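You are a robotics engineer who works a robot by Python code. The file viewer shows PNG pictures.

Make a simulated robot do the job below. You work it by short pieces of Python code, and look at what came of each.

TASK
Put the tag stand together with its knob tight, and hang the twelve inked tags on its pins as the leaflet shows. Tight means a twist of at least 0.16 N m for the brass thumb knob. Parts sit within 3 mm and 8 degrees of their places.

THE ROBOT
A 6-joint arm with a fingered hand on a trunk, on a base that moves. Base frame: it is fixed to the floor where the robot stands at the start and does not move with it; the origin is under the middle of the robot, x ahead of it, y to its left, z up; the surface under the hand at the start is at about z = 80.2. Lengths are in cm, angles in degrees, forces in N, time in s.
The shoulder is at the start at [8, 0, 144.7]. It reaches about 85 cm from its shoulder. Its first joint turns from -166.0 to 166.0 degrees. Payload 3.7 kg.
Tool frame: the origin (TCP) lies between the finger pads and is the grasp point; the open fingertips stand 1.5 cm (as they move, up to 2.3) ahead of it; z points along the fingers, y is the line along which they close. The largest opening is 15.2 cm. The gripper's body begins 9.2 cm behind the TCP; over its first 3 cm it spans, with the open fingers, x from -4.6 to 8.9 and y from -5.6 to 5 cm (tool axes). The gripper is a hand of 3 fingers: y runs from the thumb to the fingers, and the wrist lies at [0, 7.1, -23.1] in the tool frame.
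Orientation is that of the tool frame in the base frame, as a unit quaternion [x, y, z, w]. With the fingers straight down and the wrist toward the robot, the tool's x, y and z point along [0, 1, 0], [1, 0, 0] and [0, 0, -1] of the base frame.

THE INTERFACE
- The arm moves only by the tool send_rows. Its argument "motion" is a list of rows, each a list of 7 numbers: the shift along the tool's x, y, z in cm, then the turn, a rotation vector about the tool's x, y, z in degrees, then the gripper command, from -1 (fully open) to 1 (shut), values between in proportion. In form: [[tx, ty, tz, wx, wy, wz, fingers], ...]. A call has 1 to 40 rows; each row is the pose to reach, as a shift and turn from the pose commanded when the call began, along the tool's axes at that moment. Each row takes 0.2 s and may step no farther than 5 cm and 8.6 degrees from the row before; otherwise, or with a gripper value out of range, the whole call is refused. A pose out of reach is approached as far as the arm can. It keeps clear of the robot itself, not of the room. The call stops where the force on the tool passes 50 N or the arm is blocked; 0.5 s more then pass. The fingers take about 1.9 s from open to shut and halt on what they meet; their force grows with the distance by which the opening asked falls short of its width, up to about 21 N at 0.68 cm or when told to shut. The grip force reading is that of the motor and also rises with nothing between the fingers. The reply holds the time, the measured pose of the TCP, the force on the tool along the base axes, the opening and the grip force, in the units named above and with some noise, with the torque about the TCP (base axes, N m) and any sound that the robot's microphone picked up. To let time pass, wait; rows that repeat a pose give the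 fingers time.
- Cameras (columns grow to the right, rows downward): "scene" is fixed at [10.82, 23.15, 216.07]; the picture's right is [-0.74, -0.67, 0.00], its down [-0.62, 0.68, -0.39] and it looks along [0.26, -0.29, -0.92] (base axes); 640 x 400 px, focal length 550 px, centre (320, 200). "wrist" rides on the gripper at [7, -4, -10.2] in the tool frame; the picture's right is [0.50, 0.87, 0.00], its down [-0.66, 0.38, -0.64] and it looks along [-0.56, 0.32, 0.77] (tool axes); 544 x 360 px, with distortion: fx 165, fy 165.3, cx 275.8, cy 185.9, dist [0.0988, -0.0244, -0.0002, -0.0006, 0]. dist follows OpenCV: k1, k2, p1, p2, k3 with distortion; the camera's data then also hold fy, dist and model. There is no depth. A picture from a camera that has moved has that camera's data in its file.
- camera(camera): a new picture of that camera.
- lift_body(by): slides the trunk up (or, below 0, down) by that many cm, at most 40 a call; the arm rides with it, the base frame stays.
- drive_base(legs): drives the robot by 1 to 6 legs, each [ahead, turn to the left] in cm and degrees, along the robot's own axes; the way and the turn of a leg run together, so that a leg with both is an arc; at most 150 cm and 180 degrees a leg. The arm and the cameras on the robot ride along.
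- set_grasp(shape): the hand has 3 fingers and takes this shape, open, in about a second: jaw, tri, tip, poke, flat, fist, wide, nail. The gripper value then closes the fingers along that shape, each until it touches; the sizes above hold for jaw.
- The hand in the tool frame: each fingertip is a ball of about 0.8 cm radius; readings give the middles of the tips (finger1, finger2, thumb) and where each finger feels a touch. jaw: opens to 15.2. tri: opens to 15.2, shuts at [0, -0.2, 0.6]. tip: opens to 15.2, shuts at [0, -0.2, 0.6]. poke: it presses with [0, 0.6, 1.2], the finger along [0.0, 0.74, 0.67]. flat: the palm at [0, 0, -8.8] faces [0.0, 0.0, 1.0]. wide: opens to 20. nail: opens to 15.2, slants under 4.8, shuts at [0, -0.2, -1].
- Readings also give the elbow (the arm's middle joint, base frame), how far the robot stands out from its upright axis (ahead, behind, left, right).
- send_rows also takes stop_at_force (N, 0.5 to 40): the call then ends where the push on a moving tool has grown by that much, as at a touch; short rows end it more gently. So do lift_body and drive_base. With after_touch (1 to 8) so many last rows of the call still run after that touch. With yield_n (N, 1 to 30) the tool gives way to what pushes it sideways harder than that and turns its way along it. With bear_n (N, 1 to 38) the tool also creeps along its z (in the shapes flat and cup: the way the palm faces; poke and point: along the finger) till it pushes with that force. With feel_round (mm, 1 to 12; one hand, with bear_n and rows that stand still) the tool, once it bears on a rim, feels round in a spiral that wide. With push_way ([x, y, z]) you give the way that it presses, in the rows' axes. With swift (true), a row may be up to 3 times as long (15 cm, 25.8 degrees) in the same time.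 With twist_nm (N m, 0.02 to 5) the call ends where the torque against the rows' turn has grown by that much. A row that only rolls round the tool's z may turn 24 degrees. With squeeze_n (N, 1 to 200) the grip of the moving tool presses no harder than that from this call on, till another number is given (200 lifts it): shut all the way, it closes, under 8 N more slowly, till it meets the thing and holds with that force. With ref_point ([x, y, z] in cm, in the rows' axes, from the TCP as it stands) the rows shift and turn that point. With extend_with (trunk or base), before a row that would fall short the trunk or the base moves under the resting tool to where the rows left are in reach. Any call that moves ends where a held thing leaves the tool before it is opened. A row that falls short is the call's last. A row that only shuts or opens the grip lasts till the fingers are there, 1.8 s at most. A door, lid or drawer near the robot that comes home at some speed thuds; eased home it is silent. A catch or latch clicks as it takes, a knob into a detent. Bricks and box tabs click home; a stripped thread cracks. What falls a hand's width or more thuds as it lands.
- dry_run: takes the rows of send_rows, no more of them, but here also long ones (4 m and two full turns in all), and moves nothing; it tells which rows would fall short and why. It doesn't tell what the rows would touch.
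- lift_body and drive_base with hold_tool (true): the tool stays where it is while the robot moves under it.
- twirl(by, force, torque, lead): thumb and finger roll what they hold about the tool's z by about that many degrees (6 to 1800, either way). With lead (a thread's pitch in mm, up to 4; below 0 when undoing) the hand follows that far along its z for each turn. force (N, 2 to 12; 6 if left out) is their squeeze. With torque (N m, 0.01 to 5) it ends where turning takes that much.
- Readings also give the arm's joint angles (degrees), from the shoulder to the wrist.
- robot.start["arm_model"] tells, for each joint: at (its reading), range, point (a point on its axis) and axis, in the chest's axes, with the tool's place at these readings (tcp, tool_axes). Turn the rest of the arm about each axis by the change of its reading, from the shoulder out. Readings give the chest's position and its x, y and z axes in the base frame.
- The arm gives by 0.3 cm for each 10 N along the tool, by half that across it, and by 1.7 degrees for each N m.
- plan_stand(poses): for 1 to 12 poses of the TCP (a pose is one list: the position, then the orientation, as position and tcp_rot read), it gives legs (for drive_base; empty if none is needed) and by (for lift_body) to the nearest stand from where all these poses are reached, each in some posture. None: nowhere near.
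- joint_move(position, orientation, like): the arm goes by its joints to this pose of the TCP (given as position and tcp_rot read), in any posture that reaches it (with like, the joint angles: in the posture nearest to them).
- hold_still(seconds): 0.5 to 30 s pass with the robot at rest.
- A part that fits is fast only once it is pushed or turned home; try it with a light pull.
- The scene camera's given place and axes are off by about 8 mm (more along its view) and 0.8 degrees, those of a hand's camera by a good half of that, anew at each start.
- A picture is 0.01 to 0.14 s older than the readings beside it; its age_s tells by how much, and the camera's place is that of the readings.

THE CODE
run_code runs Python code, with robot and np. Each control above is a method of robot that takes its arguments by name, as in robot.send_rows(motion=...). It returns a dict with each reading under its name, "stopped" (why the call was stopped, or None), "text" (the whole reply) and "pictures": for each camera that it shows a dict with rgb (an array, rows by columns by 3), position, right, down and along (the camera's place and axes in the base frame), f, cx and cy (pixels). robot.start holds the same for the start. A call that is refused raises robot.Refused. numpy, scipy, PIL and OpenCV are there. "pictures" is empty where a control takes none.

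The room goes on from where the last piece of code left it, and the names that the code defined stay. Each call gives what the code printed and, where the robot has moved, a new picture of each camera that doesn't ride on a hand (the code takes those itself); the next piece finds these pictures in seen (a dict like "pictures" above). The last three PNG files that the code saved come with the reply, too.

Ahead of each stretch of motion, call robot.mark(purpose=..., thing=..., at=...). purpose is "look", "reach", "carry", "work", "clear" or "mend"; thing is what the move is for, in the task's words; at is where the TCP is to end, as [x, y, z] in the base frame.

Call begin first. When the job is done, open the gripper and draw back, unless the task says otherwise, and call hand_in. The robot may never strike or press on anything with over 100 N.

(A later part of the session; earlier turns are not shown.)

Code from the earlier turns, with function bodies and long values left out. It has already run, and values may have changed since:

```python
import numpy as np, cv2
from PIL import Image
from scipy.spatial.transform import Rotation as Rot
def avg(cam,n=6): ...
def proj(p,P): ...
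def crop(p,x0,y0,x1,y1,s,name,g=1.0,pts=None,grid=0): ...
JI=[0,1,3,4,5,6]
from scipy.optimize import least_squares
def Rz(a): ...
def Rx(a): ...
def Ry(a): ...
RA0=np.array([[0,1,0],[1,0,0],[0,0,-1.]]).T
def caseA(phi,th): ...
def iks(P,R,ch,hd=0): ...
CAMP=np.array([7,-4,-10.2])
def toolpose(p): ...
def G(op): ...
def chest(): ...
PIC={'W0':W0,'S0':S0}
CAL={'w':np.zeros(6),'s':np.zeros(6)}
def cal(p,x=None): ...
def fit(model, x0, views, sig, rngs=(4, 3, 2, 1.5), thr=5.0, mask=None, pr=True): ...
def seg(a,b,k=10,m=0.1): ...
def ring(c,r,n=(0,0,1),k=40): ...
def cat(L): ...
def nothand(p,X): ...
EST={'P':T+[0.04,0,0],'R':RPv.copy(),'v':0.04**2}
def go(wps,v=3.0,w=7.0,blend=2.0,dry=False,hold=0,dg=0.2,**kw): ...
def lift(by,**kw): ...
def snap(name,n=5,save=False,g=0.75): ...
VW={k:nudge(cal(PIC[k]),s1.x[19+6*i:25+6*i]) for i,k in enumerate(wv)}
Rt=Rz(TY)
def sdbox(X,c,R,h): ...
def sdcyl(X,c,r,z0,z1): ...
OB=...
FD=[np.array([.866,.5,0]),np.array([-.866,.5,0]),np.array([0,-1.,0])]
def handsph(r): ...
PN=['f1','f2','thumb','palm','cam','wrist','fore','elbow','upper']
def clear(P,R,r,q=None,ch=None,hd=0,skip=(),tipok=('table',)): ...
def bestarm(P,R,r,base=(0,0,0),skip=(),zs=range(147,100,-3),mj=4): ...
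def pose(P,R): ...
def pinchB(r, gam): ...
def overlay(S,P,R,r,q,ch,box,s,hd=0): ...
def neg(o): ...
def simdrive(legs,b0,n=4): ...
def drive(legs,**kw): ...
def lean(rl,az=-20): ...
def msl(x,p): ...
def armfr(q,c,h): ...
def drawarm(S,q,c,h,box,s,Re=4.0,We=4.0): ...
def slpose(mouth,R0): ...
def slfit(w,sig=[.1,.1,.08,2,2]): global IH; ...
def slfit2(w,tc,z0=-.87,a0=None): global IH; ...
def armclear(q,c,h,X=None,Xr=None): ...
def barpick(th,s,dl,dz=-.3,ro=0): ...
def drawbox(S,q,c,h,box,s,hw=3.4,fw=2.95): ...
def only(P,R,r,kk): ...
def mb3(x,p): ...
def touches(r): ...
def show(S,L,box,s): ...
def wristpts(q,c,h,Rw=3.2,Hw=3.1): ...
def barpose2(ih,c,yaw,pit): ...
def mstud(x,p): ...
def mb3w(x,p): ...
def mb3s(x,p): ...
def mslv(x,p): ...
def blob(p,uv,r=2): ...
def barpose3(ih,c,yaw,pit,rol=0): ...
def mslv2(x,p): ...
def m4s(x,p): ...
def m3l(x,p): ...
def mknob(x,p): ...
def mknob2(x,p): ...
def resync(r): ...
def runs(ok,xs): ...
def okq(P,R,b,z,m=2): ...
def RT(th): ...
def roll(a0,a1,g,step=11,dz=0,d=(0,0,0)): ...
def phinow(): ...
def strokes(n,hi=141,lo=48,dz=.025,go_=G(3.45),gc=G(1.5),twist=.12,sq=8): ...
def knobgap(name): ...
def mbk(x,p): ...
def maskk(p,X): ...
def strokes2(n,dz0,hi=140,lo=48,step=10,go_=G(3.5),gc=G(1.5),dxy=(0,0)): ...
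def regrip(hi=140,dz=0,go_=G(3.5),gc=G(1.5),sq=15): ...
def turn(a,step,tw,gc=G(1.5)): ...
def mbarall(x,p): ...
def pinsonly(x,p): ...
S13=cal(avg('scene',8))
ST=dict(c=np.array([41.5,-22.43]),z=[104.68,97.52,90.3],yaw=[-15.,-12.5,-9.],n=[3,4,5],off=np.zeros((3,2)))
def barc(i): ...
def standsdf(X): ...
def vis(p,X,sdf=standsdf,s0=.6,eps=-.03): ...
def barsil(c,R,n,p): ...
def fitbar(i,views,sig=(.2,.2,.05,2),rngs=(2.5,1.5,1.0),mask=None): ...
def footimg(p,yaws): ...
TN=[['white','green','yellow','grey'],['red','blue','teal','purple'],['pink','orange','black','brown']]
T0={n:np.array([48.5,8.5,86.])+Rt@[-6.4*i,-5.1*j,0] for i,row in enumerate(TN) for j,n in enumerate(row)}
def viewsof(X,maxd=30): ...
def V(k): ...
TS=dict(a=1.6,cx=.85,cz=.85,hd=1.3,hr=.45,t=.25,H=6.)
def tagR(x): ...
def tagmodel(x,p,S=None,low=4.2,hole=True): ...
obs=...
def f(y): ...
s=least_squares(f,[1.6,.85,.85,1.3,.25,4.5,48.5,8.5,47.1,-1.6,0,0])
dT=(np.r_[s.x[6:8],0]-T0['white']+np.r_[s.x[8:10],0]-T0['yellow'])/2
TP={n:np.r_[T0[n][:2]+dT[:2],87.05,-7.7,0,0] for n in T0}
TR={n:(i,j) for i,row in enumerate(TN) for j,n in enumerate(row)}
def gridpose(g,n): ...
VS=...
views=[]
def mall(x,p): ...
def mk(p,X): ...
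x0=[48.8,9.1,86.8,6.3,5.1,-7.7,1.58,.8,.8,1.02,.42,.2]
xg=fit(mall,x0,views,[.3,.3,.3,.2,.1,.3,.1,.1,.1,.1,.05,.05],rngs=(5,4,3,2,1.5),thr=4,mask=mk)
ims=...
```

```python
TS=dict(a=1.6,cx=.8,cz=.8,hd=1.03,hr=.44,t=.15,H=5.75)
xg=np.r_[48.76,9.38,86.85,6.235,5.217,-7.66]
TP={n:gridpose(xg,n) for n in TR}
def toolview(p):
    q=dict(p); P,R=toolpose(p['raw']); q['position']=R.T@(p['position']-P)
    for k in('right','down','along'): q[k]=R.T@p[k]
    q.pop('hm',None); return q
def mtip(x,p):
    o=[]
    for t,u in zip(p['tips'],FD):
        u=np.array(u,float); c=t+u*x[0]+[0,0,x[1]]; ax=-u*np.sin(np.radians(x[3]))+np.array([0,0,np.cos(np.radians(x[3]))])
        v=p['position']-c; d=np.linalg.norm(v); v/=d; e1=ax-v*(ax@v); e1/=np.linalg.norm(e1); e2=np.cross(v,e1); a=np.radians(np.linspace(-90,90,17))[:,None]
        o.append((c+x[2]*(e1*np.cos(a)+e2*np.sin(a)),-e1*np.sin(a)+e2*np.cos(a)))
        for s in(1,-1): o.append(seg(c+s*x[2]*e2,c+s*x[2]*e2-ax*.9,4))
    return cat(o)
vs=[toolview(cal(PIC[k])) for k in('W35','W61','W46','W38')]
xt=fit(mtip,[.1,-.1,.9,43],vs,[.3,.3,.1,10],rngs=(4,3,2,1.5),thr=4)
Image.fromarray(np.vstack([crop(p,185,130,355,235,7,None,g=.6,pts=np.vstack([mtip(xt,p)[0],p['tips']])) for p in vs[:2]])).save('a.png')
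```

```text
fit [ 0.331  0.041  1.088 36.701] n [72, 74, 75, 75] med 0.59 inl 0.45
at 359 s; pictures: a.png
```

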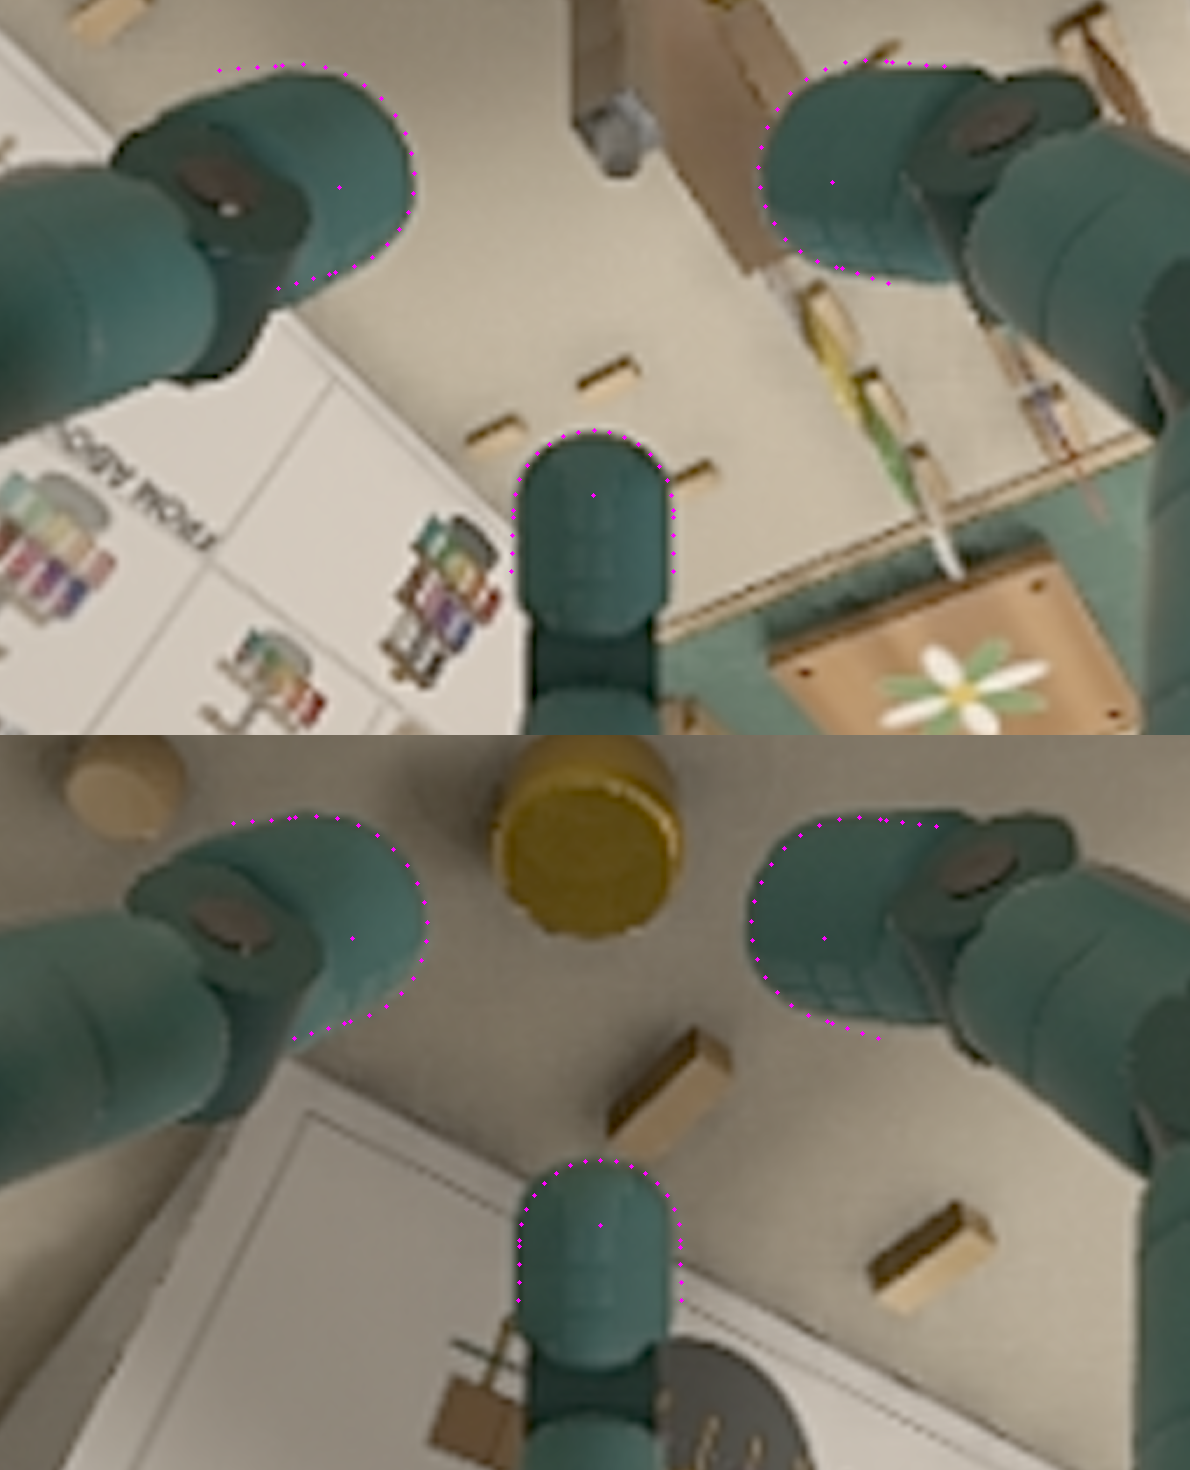

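```python
RB_=1.04
def handsph(r):
    S=[];rs=r if hasattr(r,'__len__') else [r]*3
    for i,(u,r) in enumerate(zip(FD,rs)):
        u=np.array(u,float); J=[(r+.36,.62,RB_),(r+1.62,-1.15,1.05),(3.95+.6*r,-4.3,1.17),(3.7,-8.8,1.25)]
        for a,b,n in[(J[0],J[1],6),(J[1],J[2],7),(J[2],J[3],8)]:
            for t in np.arange(n)/n:
                q=np.array(a)+(np.array(b)-np.array(a))*t; S.append([*(u*q[0]+[0,0,q[1]]),q[2],i])
    for z in(-10.2,-11.6,-13):
        for a in np.radians(np.arange(0,360,20)): S.append([3.5*np.cos(a),3.5*np.sin(a),z,1.35,3])
    S+=[[7.4,-4.25,-10.7,1.55,4],[5.5,-3.2,-11.5,1.2,4],[0,1,-15.5,3.5,5],[0,2.6,-17.7,3.4,5],[0,4.8,-20.4,3.4,5],[0,7.1,-23.1,4.4,5]]
    return np.array(S)
TPOLY=np.array([(-1.6,-5.75),(-1.6,-.8),(-.8,0),(.8,0),(1.6,-.8),(1.6,-5.75)])
def sdtag(X,x):
    Y=(X-x[:3])@tagR(x); p=Y[:,1:]; d=np.full(len(X),9e9); ins=np.ones(len(X),bool)
    for a,b in zip(TPOLY,np.roll(TPOLY,-1,0)):
        e=b-a; t=np.clip((p-a)@e/(e@e),0,1); d=np.minimum(d,np.linalg.norm(p-a-t[:,None]*e,axis=1)); ins&=((p-a)@[-e[1],e[0]])<0
    return np.hypot(np.where(ins,0,d),np.maximum(np.abs(Y[:,0])-.075,0))
ROWS=[['black','grey','white'],['blue','purple','pink','brown'],['red','orange','yellow','green','teal']]
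PINOF={n:(i,(len(row)-1)/2-j) for i,row in enumerate(ROWS) for j,n in enumerate(row)}
def pinroot(n):
    i,k=PINOF[n]; R=Rz(ST['yaw'][i]); return barc(i)+R@[-1.095,k*4.39,-.48],R
def sdpins(X):
    d=np.full(len(X),99.)
    for n in PINOF:
        a,R=pinroot(n); Y=(X-a)@R; s=-Y[:,0]; t=np.clip(s,0,2.4)
        d=np.minimum(d,np.hypot(s-t,np.hypot(Y[:,1],Y[:,2]))-np.where(t>1.8,np.interp(t,[1.95,2.4],[.26,.1]),.16))
    return d
def hungpose(n,s=1.1):
    a,R=pinroot(n); return np.r_[a-R[:,0]*s+[0,0,TS['hd']-.28],ST['yaw'][PINOF[n][0]],0,0]
STAND=dict(TP); HUNG={}
def obs(skip=(),hung=None,stand=None):
    o={'stand':standsdf,'pins':sdpins,'wall':OB['wall'],'leaflet':OB['leaflet'],'table':OB['table'],'foot':lambda X:sdcyl(X,ST['c'],6,81,83.1),
       'rails':lambda X:sdbox(X,np.r_[(TP['white'][:2]+TP['brown'][:2])/2,81.7],Rt,[7.2,9.8,.65])}
    for n,x in {**(STAND if stand is None else stand),**(HUNG if hung is None else hung)}.items():
        if n not in skip: o[n]=(lambda X,x=x:sdtag(X,x))
    return o
def clr(P,R,r,O,top=3):
    H=handsph(r); X=H[:,:3]@R.T+P; o=[]
    for k,f in O.items():
        d=f(X)-H[:,3]; i=d.argmin(); o.append((round(float(d[i]),2),k+'/'+PN[int(H[i,4])]))
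    return sorted(o)[:top]
PD=np.array([-.866,-.5,0]); HP=.42       # ball centres this far above the shoulders
def rho(hp): return (1.6+np.sqrt((RB_-.06)**2-hp**2))/.866
def pinchpt(rh): return PD*rh/2+[0,0,.62]
def pickpose(x,th,hp=HP):
    R=tagR(x)@caseA(0,th)@Rz(-120); return x[:3]+tagR(x)@[0,0,-.8+hp]-R@pinchpt(rho(hp)),R
def tagin(P,R,x): return R.T@(x[:3]-P),R.T@tagR(x)
def holdpose(ih,hole,Rtag):
    R=Rtag@ih[1].T; return np.array(hole)+Rtag@[0,0,TS['hd']]-R@ih[0],R
ORDER=['red','teal','yellow','orange','green','blue','pink','brown','purple','black','white','grey']
ro=3.13-.36; rc=rho(HP)-.36; print(rho(HP))
st=dict(TP); hg={}
for n in ORDER:
    o=[]
    for th in(-8,-4,0,10,16,24):
        P,R=pickpose(TP[n],th); c=clr(P,R,ro,obs([n],hg,st),4); row=[m for m in TN[TR[n][0]]]
        c=[x for x in c if x[1].split('/')[0] not in row]; o.append((th,c[0]))
    print(n,'pick',o); del st[n]; o=[]
    for th in(0,8,12,16,20,24,28):
        threl={'red':-5,'teal':-5,'green':-5}.get(n,th); ih=tagin(*pickpose(TP[n],threl),TP[n]); a,Rp=pinroot(n)
        P,R=holdpose(ih,a-Rp[:,0]*1.1,Rp@Ry(-(th-threl))); o.append((th,clr(P,R,ro,obs([n],{},st),1)[0]))
    print('    hang',o); hg[n]=hungpose(n)
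```

```text
2.8700204905856195
red pick [(-8, (0.54, 'pink/f1')), (-4, (0.31, 'pink/f1')), (0, (0.04, 'pink/f1')), (10, (-0.68, 'pink/f1')), (16, (-0.98, 'pink/f1')), (24, (-0.99, 'pink/f1'))]
    hang [(0, (-0.82, 'stand/thumb')), (8, (-0.04, 'pins/palm')), (12, (0.14, 'stand/thumb')), (16, (0.18, 'stand/thumb')), (20, (0.23, 'stand/thumb')), (24, (0.27, 'stand/thumb')), (28, (0.31, 'stand/thumb'))]
teal pick [(-8, (0.54, 'black/f1')), (-4, (0.31, 'black/f1')), (0, (0.04, 'black/f1')), (10, (-0.68, 'black/f1')), (16, (-0.98, 'black/f1')), (24, (-0.99, 'black/f1'))]
    hang [(0, (-1.42, 'stand/f2')), (8, (-0.57, 'stand/f2')), (12, (-0.21, 'stand/f2')), (16, (0.18, 'stand/f2')), (20, (0.23, 'stand/f2')), (24, (0.27, 'stand/f2')), (28, (0.31, 'stand/f2'))]
yellow pick [(-8, (3.06, 'rails/thumb')), (-4, (2.98, 'blue/f1')), (0, (2.89, 'blue/f1')), (10, (2.29, 'rails/f1')), (16, (1.82, 'rails/f1')), (24, (1.22, 'rails/f1'))]
    hang [(0, (-1.79, 'stand/palm')), (8, (-1.15, 'pins/palm')), (12, (-1.34, 'pins/palm')), (16, (-0.87, 'pins/palm')), (20, (-0.03, 'stand/thumb')), (24, (-0.03, 'stand/thumb')), (28, (-0.02, 'stand/thumb'))]
orange pick [(-8, (3.06, 'rails/thumb')), (-4, (3.07, 'rails/thumb')), (0, (3.08, 'rails/f2')), (10, (3.1, 'rails/f2')), (16, (3.07, 'table/f1')), (24, (2.47, 'table/f1'))]
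    hang [(0, (-1.79, 'stand/palm')), (8, (-1.18, 'pins/palm')), (12, (-1.2, 'pins/palm')), (16, (-0.36, 'pins/palm')), (20, (-0.03, 'stand/thumb')), (24, (-0.03, 'stand/thumb')), (28, (-0.02, 'stand/thumb'))]
green pick [(-8, (0.54, 'blue/f1')), (-4, (0.31, 'blue/f1')), (0, (0.04, 'blue/f1')), (10, (-0.68, 'blue/f1')), (16, (-0.98, 'blue/f1')), (24, (-0.99, 'blue/f1'))]
    hang [(0, (-1.79, 'stand/palm')), (8, (-1.14, 'pins/palm')), (12, (-1.26, 'pins/palm')), (16, (-1.13, 'pins/palm')), (20, (-0.16, 'pins/palm')), (24, (0.27, 'stand/thumb')), (28, (0.31, 'stand/thumb'))]
blue pick [(-8, (3.06, 'rails/thumb')), (-4, (2.98, 'black/f1')), (0, (2.89, 'black/f1')), (10, (2.29, 'rails/f1')), (16, (1.82, 'rails/f1')), (24, (1.22, 'rails/f1'))]
    hang [(0, (-1.14, 'stand/thumb')), (8, (-0.37, 'stand/thumb')), (12, (-0.04, 'stand/thumb')), (16, (-0.04, 'stand/thumb')), (20, (-0.03, 'stand/thumb')), (24, (-0.03, 'stand/thumb')), (28, (-0.02, 'stand/thumb'))]
pink pick [(-8, (3.06, 'rails/thumb')), (-4, (3.07, 'rails/thumb')), (0, (3.08, 'rails/thumb')), (10, (3.1, 'rails/thumb')), (16, (3.07, 'table/f1')), (24, (2.47, 'table/f1'))]
    hang [(0, (-1.13, 'stand/f2')), (8, (-0.36, 'stand/f2')), (12, (-0.04, 'stand/thumb')), (16, (-0.04, 'stand/thumb')), (20, (-0.03, 'stand/thumb')), (24, (-0.03, 'stand/thumb')), (28, (-0.02, 'stand/thumb'))]
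brown pick [(-8, (3.06, 'rails/f2')), (-4, (3.07, 'rails/f2')), (0, (3.08, 'rails/f2')), (10, (3.1, 'rails/f2')), (16, (3.07, 'table/f1')), (24, (2.47, 'table/f1'))]
    hang [(0, (-1.24, 'stand/f2')), (8, (-0.5, 'stand/f2')), (12, (-0.16, 'stand/f2')), (16, (-0.04, 'stand/f2')), (20, (-0.03, 'stand/f2')), (24, (-0.03, 'stand/f2')), (28, (-0.02, 'stand/f2'))]
purple pick [(-8, (1.07, 'stand/thumb')), (-4, (1.16, 'stand/thumb')), (0, (1.3, 'stand/thumb')), (10, (1.75, 'stand/thumb')), (16, (1.82, 'rails/f1')), (24, (1.22, 'rails/f1'))]
    hang [(0, (-1.24, 'stand/thumb')), (8, (-0.52, 'stand/thumb')), (12, (-0.18, 'stand/thumb')), (16, (-0.04, 'stand/thumb')), (20, (-0.03, 'stand/thumb')), (24, (-0.03, 'stand/thumb')), (28, (-0.02, 'stand/thumb'))]
black pick [(-8, (3.06, 'rails/thumb')), (-4, (3.07, 'rails/thumb')), (0, (3.08, 'rails/f2')), (10, (3.1, 'rails/f2')), (16, (3.07, 'table/f1')), (24, (2.47, 'table/f1'))]
    hang [(0, (-0.82, 'stand/thumb')), (8, (-0.57, 'stand/thumb')), (12, (-0.45, 'stand/thumb')), (16, (-0.32, 'stand/thumb')), (20, (-0.2, 'stand/thumb')), (24, (-0.08, 'stand/thumb')), (28, (-0.02, 'stand/thumb'))]
white pick [(-8, (3.06, 'rails/thumb')), (-4, (3.07, 'rails/thumb')), (0, (3.08, 'rails/f1')), (10, (2.29, 'rails/f1')), (16, (1.82, 'rails/f1')), (24, (1.22, 'rails/f1'))]
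    hang [(0, (-0.82, 'stand/f2')), (8, (-0.57, 'stand/f2')), (12, (-0.45, 'stand/f2')), (16, (-0.32, 'stand/f2')), (20, (-0.2, 'stand/f2')), (24, (-0.08, 'stand/f2')), (28, (-0.02, 'stand/f2'))]
grey pick [(-8, (0.4, 'blue/cam')), (-4, (0.17, 'blue/cam')), (0, (0.29, 'blue/cam')), (10, (1.53, 'pins/cam')), (16, (1.82, 'rails/f1')), (24, (1.22, 'rails/f1'))]
    hang [(0, (-0.06, 'stand/thumb')), (8, (-0.05, 'stand/thumb')), (12, (-0.04, 'stand/thumb')), (16, (-0.04, 'stand/thumb')), (20, (-0.03, 'stand/thumb')), (24, (-0.03, 'stand/thumb')), (28, (-0.02, 'stand/thumb'))]
at 359 s; pictures: none, as the robot has not moved
```

```python
import time
print(PN,CAL,CAMP,RA0)
S14=avg('scene',4); VW['S14']=cal(S14)
pts=[x[:3] for x in TP.values()]
q=proj(V('S14'),np.array(pts)); print(q.min(0),q.max(0))
crop(V('S14'),0,0,640,400,2.5,'s14.png',g=0.8,pts=pts)
w=snap('W84',4,True)
```

```text
['f1', 'f2', 'thumb', 'palm', 'cam', 'wrist', 'fore', 'elbow', 'upper'] {'w': array([ 0.38061417,  0.13199177, -0.05809575, -0.27285641,  0.64023036, -0.03932515]), 's': array([-0.13297452,  0.17303779, -1.885811  , -0.10889508,  0.1842072 ,  0.37335141])} [  7.   -4.  -10.2] [[ 0.  1.  0.]
 [ 1.  0.  0.]
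 [ 0.  0. -1.]]
[242.13864182 231.43483068] [323.68482013 309.19123781]
at 359 s; pictures: s14.png, W84.png
```

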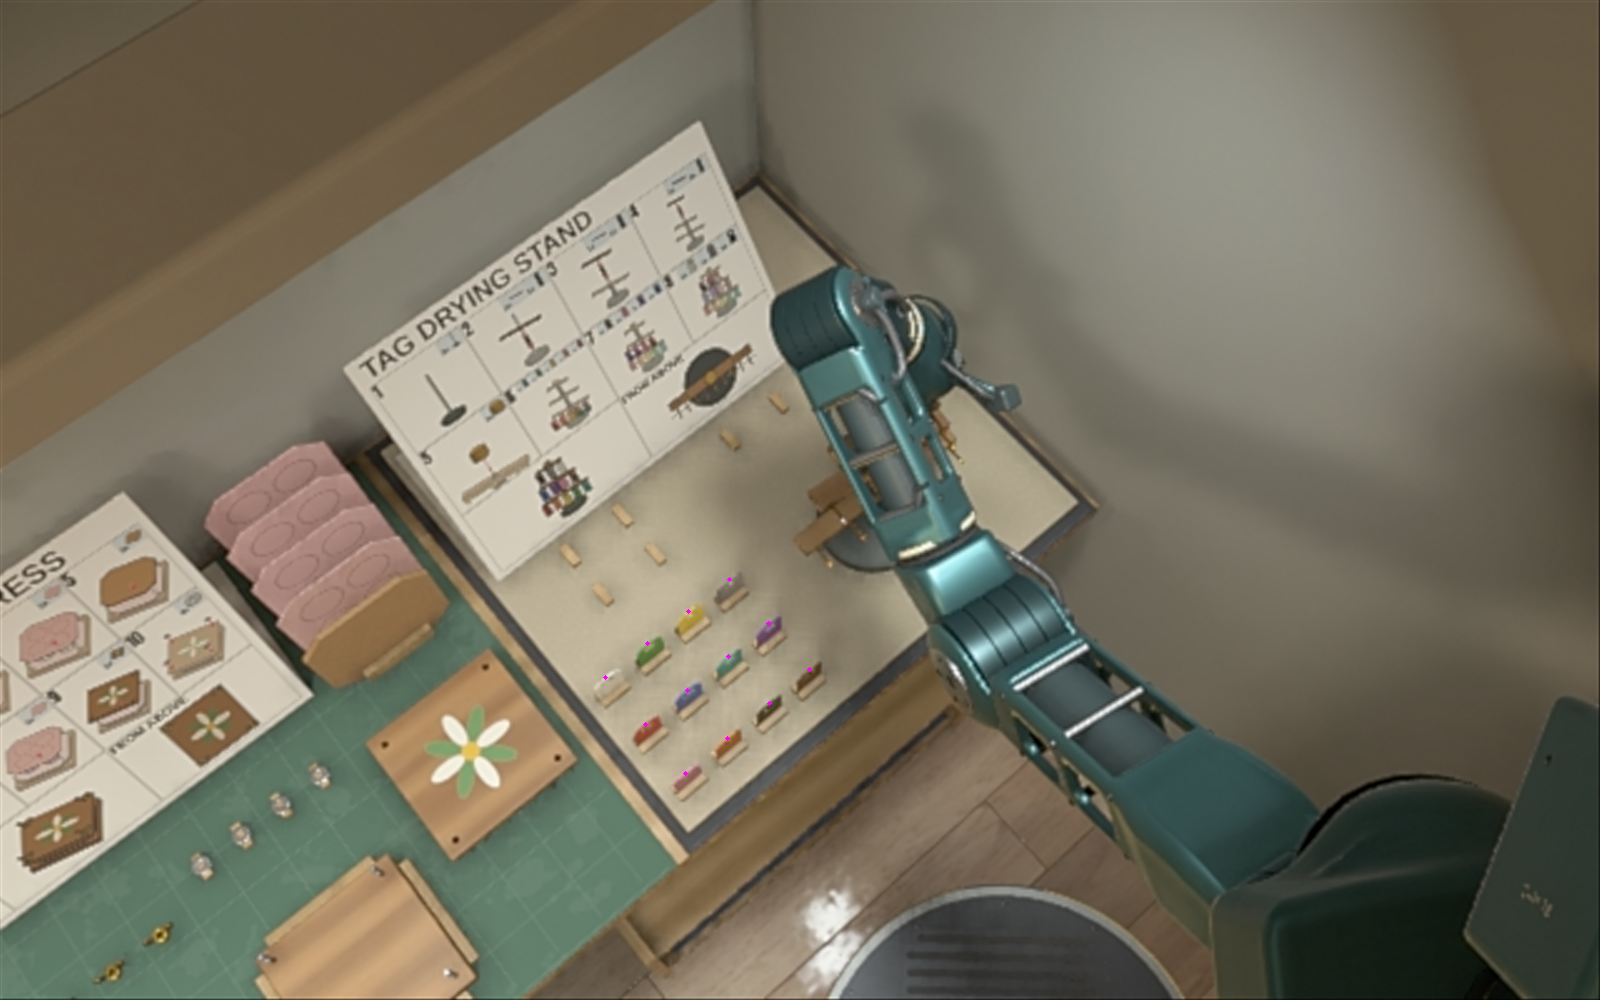

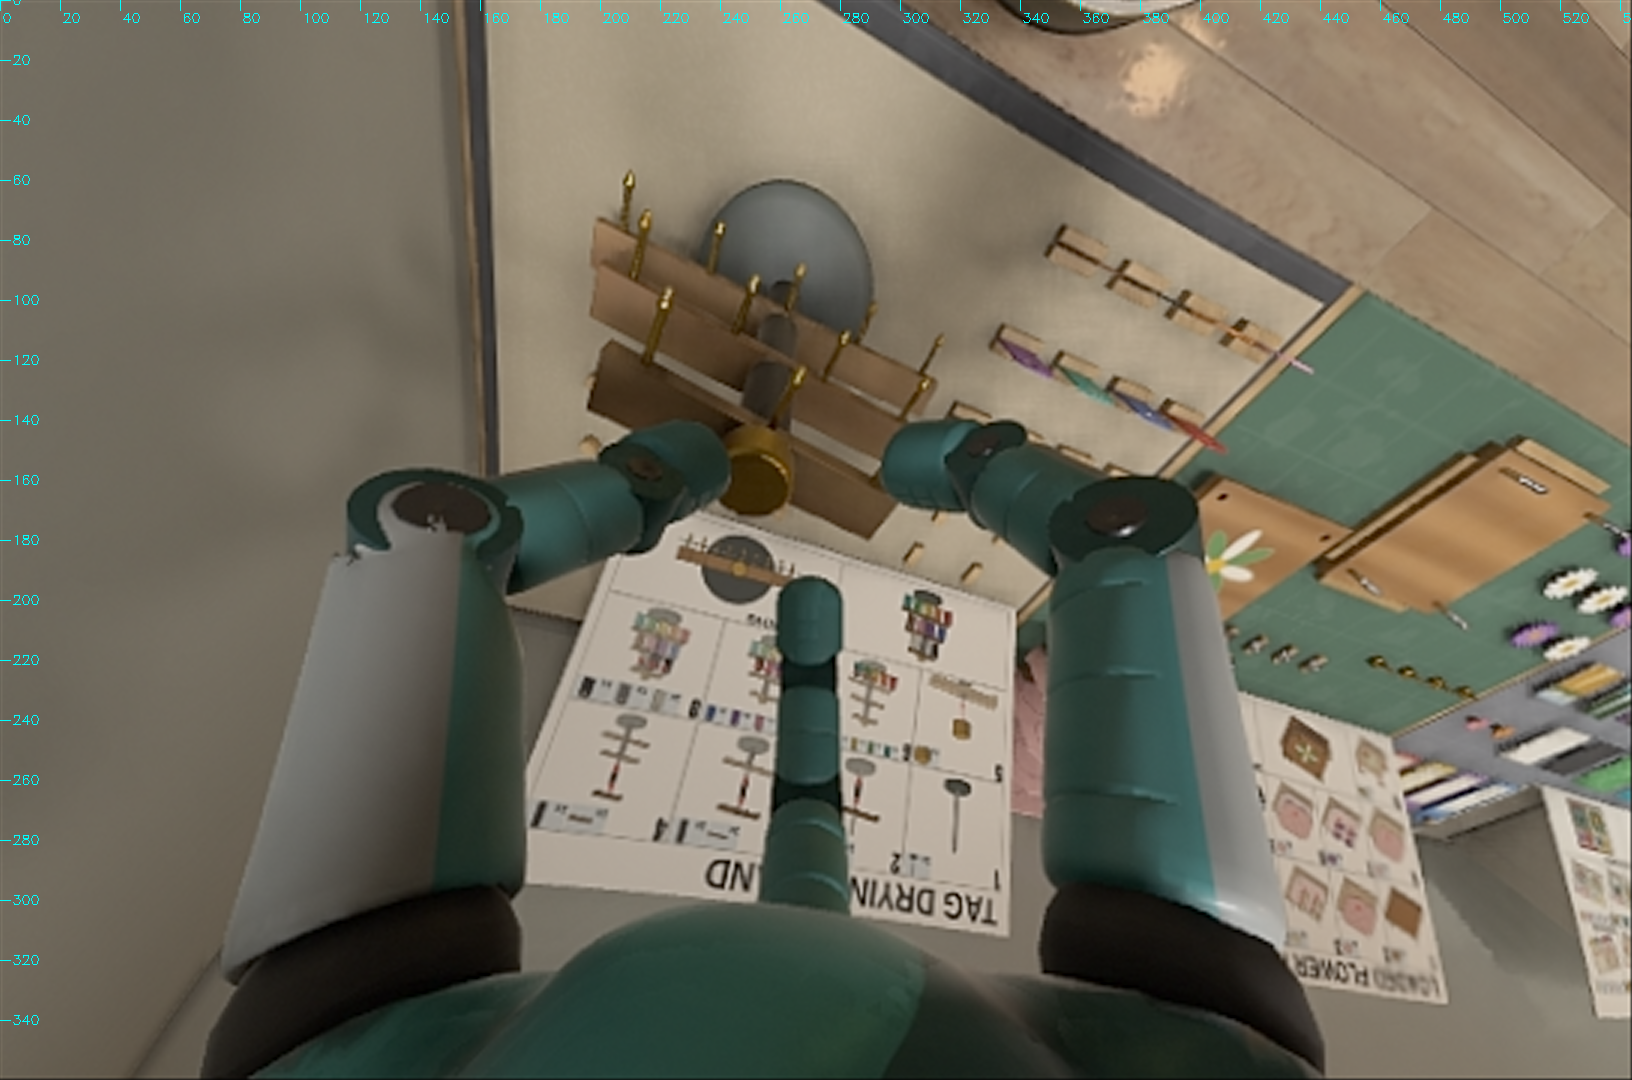

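```python
c,h=chest(); print(c,h)
Pp,Rp=pickpose(TP['red'],-5); print(Pp)
for z in(133,135,136,137):
    print(z,'red pick',[np.round(q[JI]).astype(int).tolist() for q in iks(Pp,Rp,[c[0],c[1],z],h)])
    for n,th in[('red',15),('teal',18),('green',25),('blue',18),('brown',18),('black',28),('white',28)]:
        ih=tagin(*pickpose(TP[n],-5 if n in('red','teal','green') else th),TP[n]); x=hungpose(n); a,R=pinroot(n)
        Rt_=R@Ry(-(th+5)) if n in('red','teal','green') else R
        P,RR=holdpose(ih,a-R[:,0]*1.25,Rt_); print('   ',n,np.round(P,1),[np.round(q[JI]).astype(int).tolist() for q in iks(P,RR,[c[0],c[1],z],h)])
    for n,th in[('white',20),('white',28),('grey',15),('yellow',22),('green',-5)]:
        P,RR=pickpose(TP[n],th); print('   pick',n,th,[np.round(q[JI]).astype(int).tolist() for q in iks(P,RR,[c[0],c[1],z],h)])
pl=go([(np.array([39.6,-12,110.6]),Rot.from_matrix([EST['R'],Rp]).mean([.7,.3]).as_matrix(),G(4.4)),(Pp+[0,0,13.2],Rp,G(4.2))],v=4,dry=True)
O=obs()
print([clr(P,R,3.0,O,1)[0] for P,R,g in pl])
```

```text
[-11.36   7.33 147.14] -49.65227159709577
[41.21743299 10.394452   87.21270735]
133 red pick [[-68, 36, 68, -39, -102, -105]]
    red [ 38.6 -13.2  90.7] [[-39, 16, 106, -32, -84, -126]]
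    teal [ 36.1 -30.6  90.6] [[-13, 22, 95, -14, -68, -143]]
    green [ 36.6 -26.3  90.4] [[-17, 14, 104, -16, -64, -136]]
    blue [ 39.1 -15.2  97.8] [[-37, 22, 112, -34, -93, -129]]
    brown [ 36.2 -28.1  97.8] [[-17, 25, 107, -20, -85, -141]]
    black [ 38.8 -17.3 104.7] [[-34, 24, 123, -34, -95, -131]]
    white [ 36.5 -25.7 104.7] [[-20, 25, 120, -22, -90, -137]]
   pick white 20 [[-70, 29, 73, -49, -84, -89]]
   pick white 28 [[-72, 24, 77, -55, -80, -82]]
   pick grey 15 [[-50, 24, 85, -39, -79, -110]]
   pick yellow 22 [[-58, 21, 86, -45, -77, -99]]
   pick green -5 [[-60, 45, 51, -37, -90, -106]]
135 red pick [[-68, 36, 64, -38, -99, -102]]
    red [ 38.6 -13.2  90.7] [[-39, 15, 103, -33, -80, -124]]
    teal [ 36.1 -30.6  90.6] [[-13, 21, 93, -15, -64, -142]]
    green [ 36.6 -26.3  90.4] [[-17, 13, 100, -17, -60, -135]]
    blue [ 39.1 -15.2  97.8] [[-37, 20, 110, -34, -90, -127]]
    brown [ 36.2 -28.1  97.8] [[-17, 24, 105, -20, -81, -139]]
    black [ 38.8 -17.3 104.7] [[-34, 22, 122, -34, -92, -129]]
    white [ 36.5 -25.7 104.7] [[-20, 23, 119, -22, -87, -136]]
   pick white 20 [[-70, 29, 69, -50, -81, -85]]
   pick white 28 [[-72, 24, 73, -55, -77, -78]]
   pick grey 15 [[-50, 23, 81, -40, -75, -107]]
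   pick yellow 22 [[-58, 20, 83, -46, -74, -96]]
   pick green -5 [[-60, 46, 45, -37, -87, -103]]
136 red pick [[-68, 36, 62, -38, -97, -101]]
    red [ 38.6 -13.2  90.7] [[-39, 14, 101, -33, -79, -123]]
    teal [ 36.1 -30.6  90.6] [[-13, 20, 91, -15, -62, -142]]
    green [ 36.6 -26.3  90.4] [[-17, 13, 99, -17, -58, -134]]
    blue [ 39.1 -15.2  97.8] [[-37, 19, 109, -34, -88, -126]]
    brown [ 36.2 -28.1  97.8] [[-17, 23, 104, -21, -79, -139]]
    black [ 38.8 -17.3 104.7] [[-34, 20, 121, -34, -90, -127]]
    white [ 36.5 -25.7 104.7] [[-20, 22, 118, -22, -85, -135]]
   pick white 20 [[-70, 29, 67, -50, -80, -84]]
   pick white 28 [[-72, 24, 71, -56, -76, -76]]
   pick grey 15 [[-50, 23, 79, -40, -74, -106]]
   pick yellow 22 [[-58, 20, 81, -47, -73, -94]]
   pick green -5 [[-60, 46, 42, -38, -85, -101]]
137 red pick [[-68, 36, 60, -38, -95, -99]]
    red [ 38.6 -13.2  90.7] [[-39, 14, 100, -33, -77, -121]]
    teal [ 36.1 -30.6  90.6] [[-13, 20, 89, -15, -60, -141]]
    green [ 36.6 -26.3  90.4] [[-17, 12, 97, -18, -56, -133]]
    blue [ 39.1 -15.2  97.8] [[-37, 19, 108, -34, -87, -125]]
    brown [ 36.2 -28.1  97.8] [[-17, 22, 103, -21, -78, -138]]
    black [ 38.8 -17.3 104.7] [[-34, 19, 120, -34, -89, -126]]
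    white [ 36.5 -25.7 104.7] [[-20, 21, 117, -22, -83, -134]]
   pick white 20 [[-70, 29, 65, -50, -79, -82]]
   pick white 28 [[-72, 24, 68, -56, -75, -74]]
   pick grey 15 [[-50, 23, 77, -41, -72, -104]]
   pick yellow 22 [[-58, 20, 79, -47, -71, -93]]
   pick green -5 [[-60, 47, 39, -38, -82, -99]]
0 [ 39.8 -19.9 110.4] [[-33, 42, 77, -43, -110, -111]] elbow [ 18.  21. 124.]
3 [ 39.8 -10.  109.6] [[-44, 36, 86, -44, -113, -115]] elbow [ 13.  23. 122.]
6 [ 40.5   0.3 105. ] [[-57, 34, 81, -41, -109, -110]] elbow [  9.  26. 121.]
9 [ 41.2   9.5 100.8] [[-67, 35, 68, -39, -101, -104]] elbow [  5.  28. 121.]
10 [ 41.2  10.4 100.4] [[-68, 36, 66, -38, -101, -104]] elbow [  5.  29. 122.]
11 every row is in reach
fingertips at the last pose, as now bent (base frame): [[38.3, 10.8, 100.1], [43.3, 12.9, 99.7], [42.5, 7.6, 99.7]]
[(2.44, 'stand/thumb'), (2.69, 'stand/thumb'), (4.4, 'pins/thumb'), (4.84, 'stand/thumb'), (6.34, 'stand/thumb'), (8.51, 'stand/thumb'), (11.08, 'stand/thumb'), (14.04, 'stand/thumb'), (13.26, 'blue/thumb'), (12.18, 'blue/thumb'), (11.85, 'blue/thumb')]
at 359 s; pictures: scene
```

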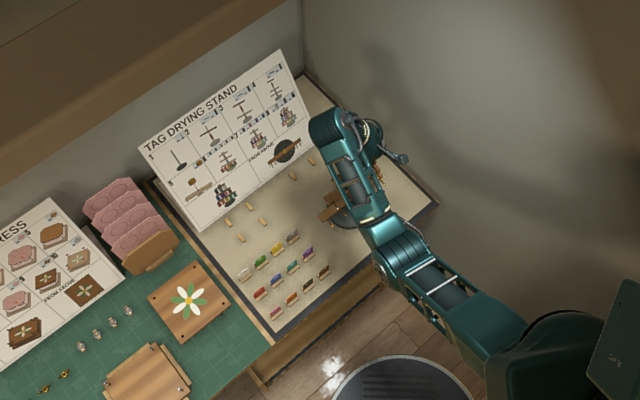

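```python
robot.mark(purpose='reach',thing='red tag',at=[float(v) for v in Pp])
r=go([(np.array([39.7,-12,110.6]),Rot.from_matrix([EST['R'],Rp]).mean([.7,.3]).as_matrix(),G(4.4)),(Pp+[0,0,15.3],Rp,G(4.1))],v=4,squeeze_n=3.5)
r=lift(-13)
w=snap('W85',5,True)
def fittag(n,views,x0=None,sig=(.3,.3,.05,2,1.5,1),rngs=(3,2,1.5,1),mask=None,low=4.2):
    x0=TP[n] if x0 is None else x0
    return fit(lambda x,p:tagmodel(x,p,low=low),x0,views,sig,rngs=rngs,thr=3,mask=mask)
x=fittag('red',[w],mask=nothand)
crop(w,200,110,360,250,9,'c.png',g=.7,pts=tagmodel(x,w)[0])
print(Pp+[0,0,2.3],x-TP['red'])
```

```text
stopped None | P [ 41.42  10.33 102.53] inn [ 0.23 -0.07  0.02] [-0.2  -0.45 -0.23] F [0.8, 0.3, -0.3] M [0.01, 0.01, 0.0] op 4.1 gf 0.1 q [-68, 37, 70, -39, -104, -106] chest [-11.38, 7.33, 147.14]
   fingertips: [[2.5, 1.41, 0.58], [-2.56, 1.55, 0.54], [0.07, -2.85, 0.62]]
stopped None | P [41.45 10.25 89.66] inn [ 0.04 -0.12  0.17] [ 0.12  0.02 -0.15] F [-0.2, 0.5, -0.1] M [0.01, 0.01, -0.03] op 4.1 gf 0.1 q [-68, 37, 70, -39, -104, -106] chest [-11.38, 7.36, 134.14]
   fingertips: [[2.5, 1.41, 0.58], [-2.56, 1.55, 0.54], [0.07, -2.85, 0.62]]
fit [42.568 10.233 86.852 -6.899 -0.488  0.065] n [61] med 0.13 inl 0.8
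[41.21743299 10.394452   89.51270735] [-0.01260271  0.02210211  0.00218709  0.76146553 -0.4883469   0.06531532]
at 364 s; pictures: scene, W85.png, c.png
```

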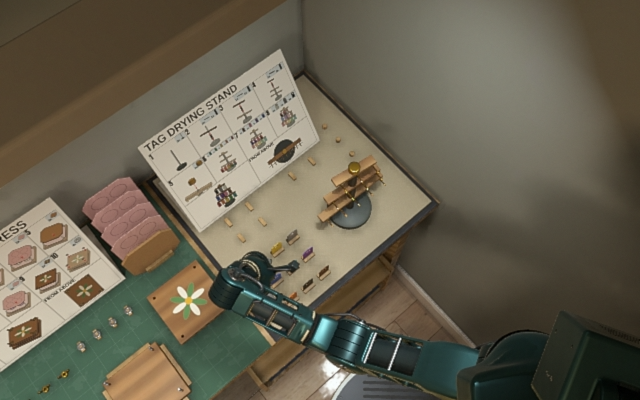

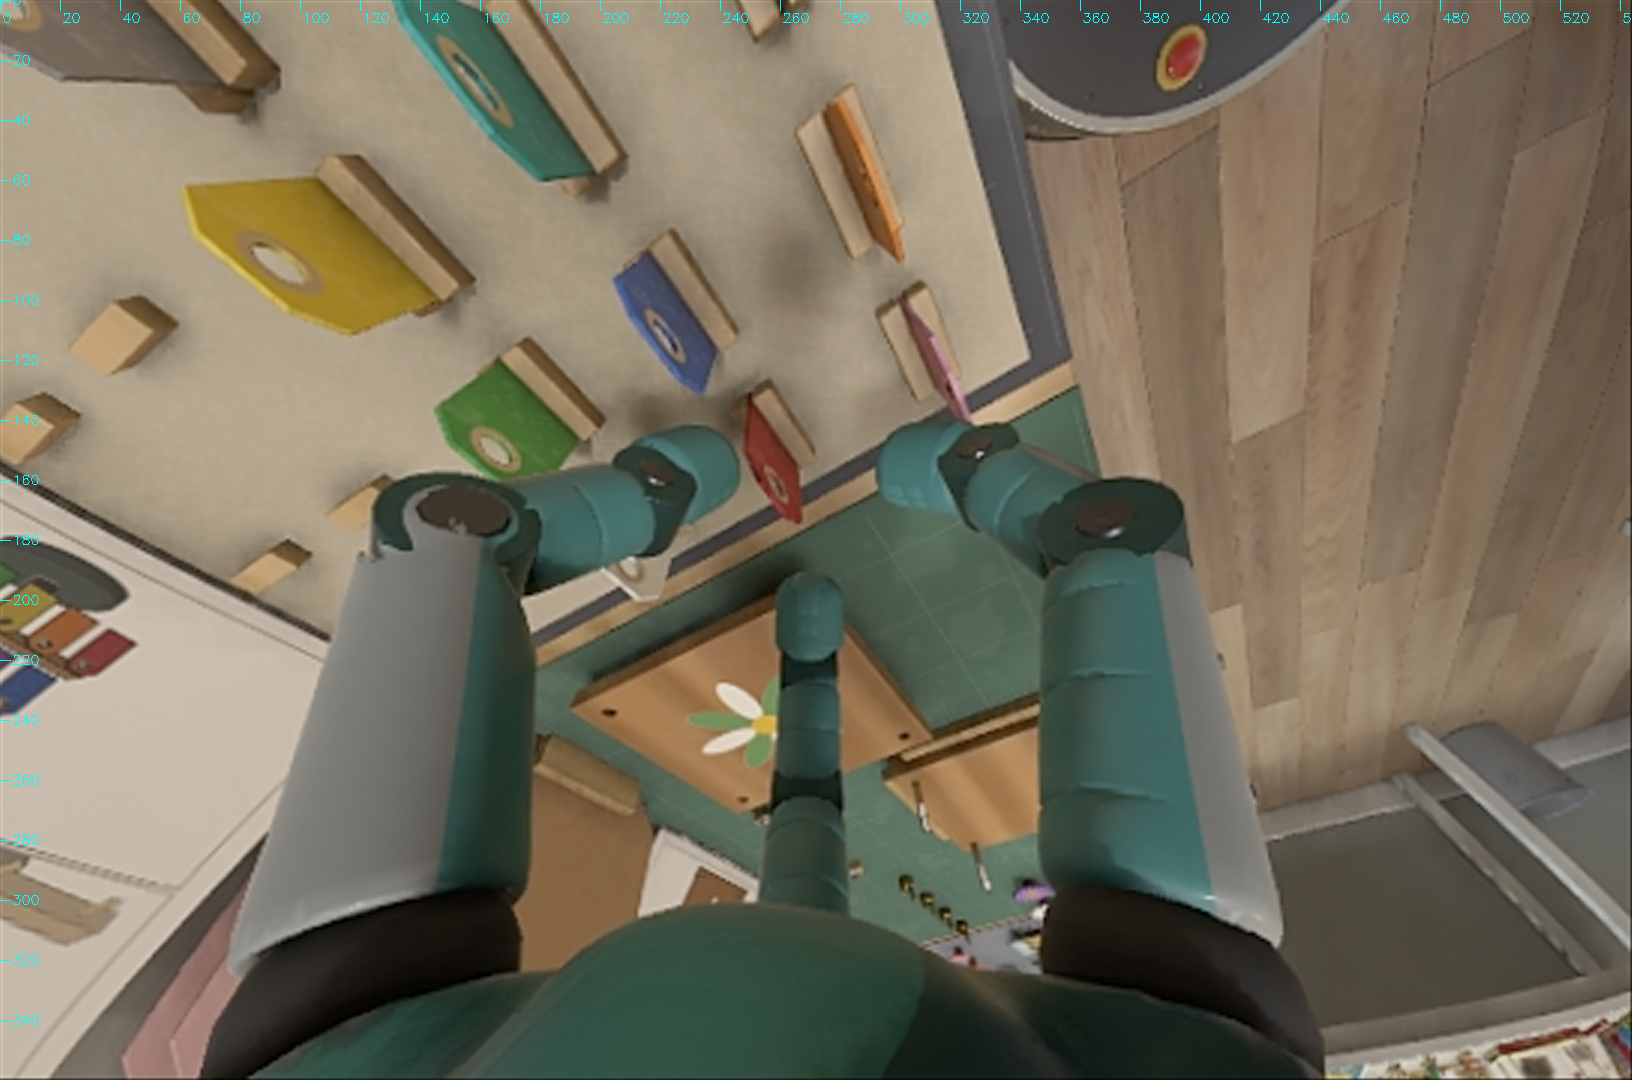

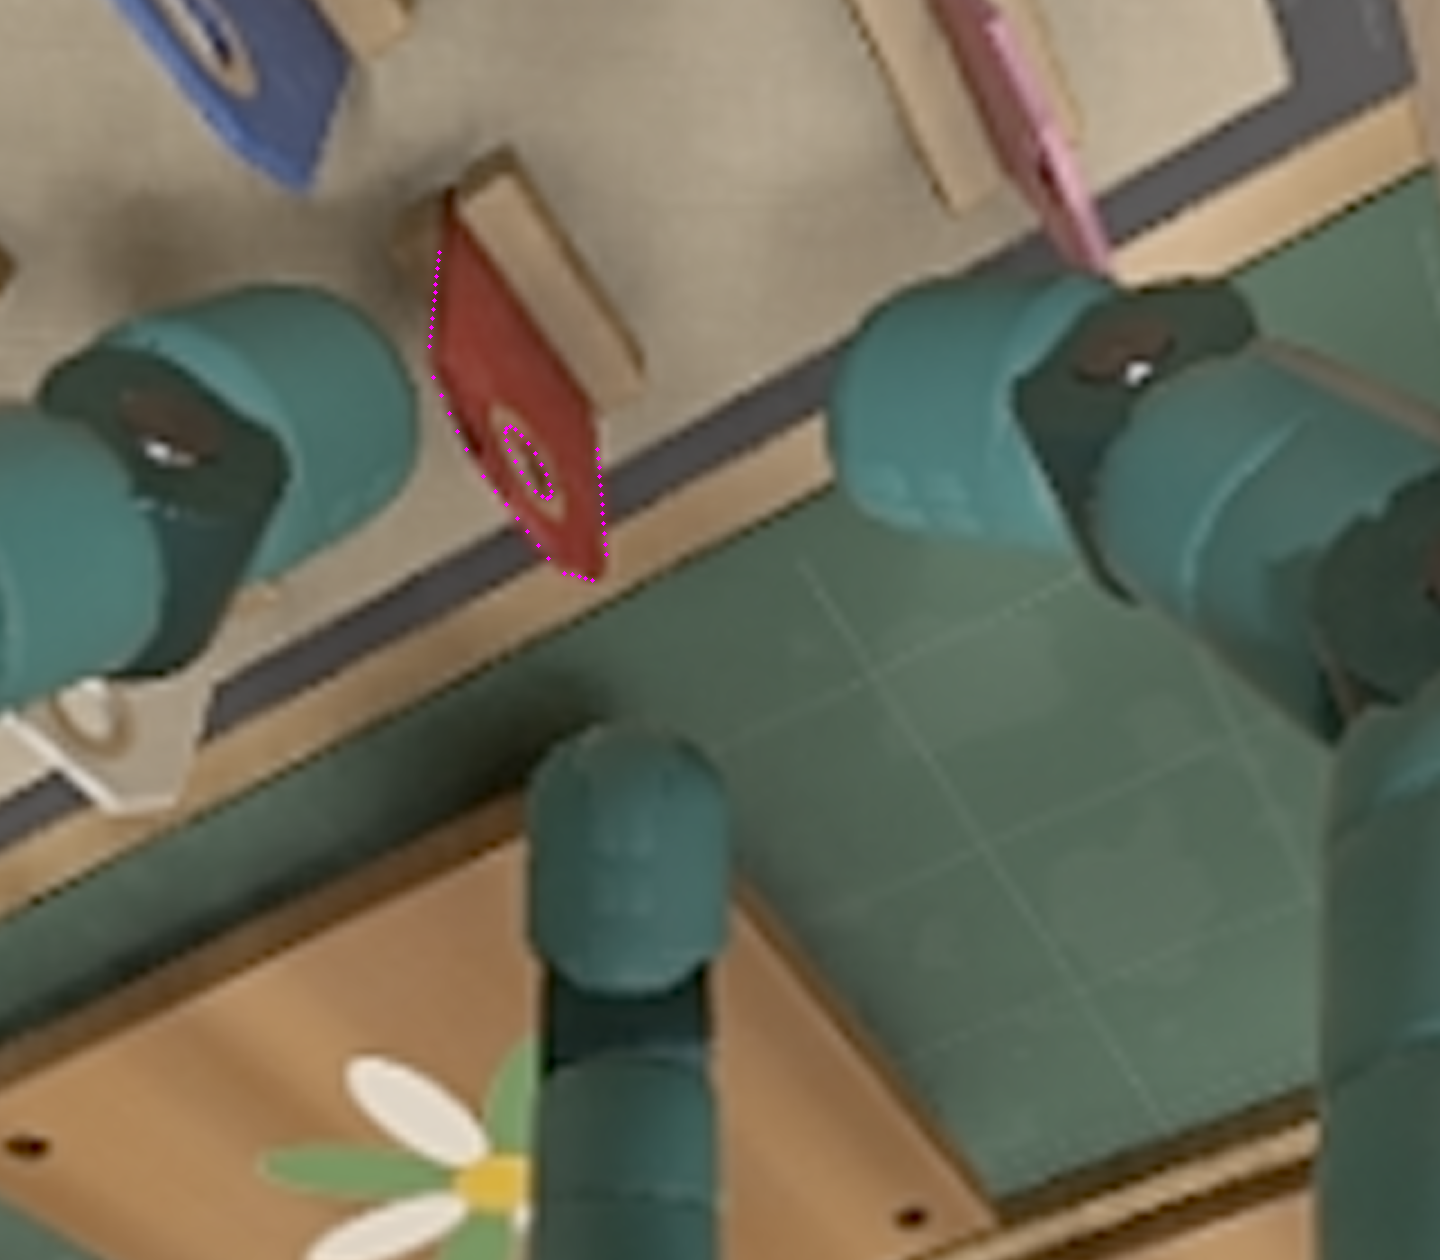

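```python
xr=x.copy(); xr[3]=-7.4; xr[4:]=0
Pp,Rp=pickpose(xr,-5,0.35); L=tagR(xr)[:,1]
O=obs()
print(clr(Pp+L*.12,Rp,2.85,O,4),clr(Pp,Rp,[1.9,rho(.35)-.36,rho(.35)-.36],O,4))
r=go([(Pp+L*.12+[0,0,1.0],Rp,None),(Pp+L*.1,Rp,None)],v=[1.0,.5],stop_at_force=3)
print(Pp+L*.1)
w=snap('W86',5)
x=fittag('red',[w],mask=nothand)
crop(w,200,110,360,250,9,'c.png',g=.7,pts=tagmodel(x,w)[0])
```

```text
[(-0.01, 'blue/thumb'), (0.06, 'red/thumb'), (0.23, 'pink/f1'), (3.0, 'rails/thumb')] [(-0.08, 'red/thumb'), (0.1, 'blue/thumb'), (1.0, 'pink/f1'), (3.01, 'rails/thumb')]
stopped None | P [41.21 10.54 87.11] inn [ 0.02  0.05 -0.07] [-0.01  0.27 -0.02] F [-0.6, 0.2, -0.4] M [0.01, 0.0, 0.0] op 4.1 gf 0.0 q [-68, 36, 65, -38, -100, -103] chest [-11.38, 7.35, 134.14]
   fingertips: [[2.5, 1.41, 0.58], [-2.56, 1.55, 0.54], [0.07, -2.85, 0.62]]
[41.19982016 10.51175077 87.14640056]
fit [42.721 10.303 86.837 -7.909 -0.324  0.247] n [47] med 0.15 inl 0.89
at 366 s; pictures: scene, c.png
```

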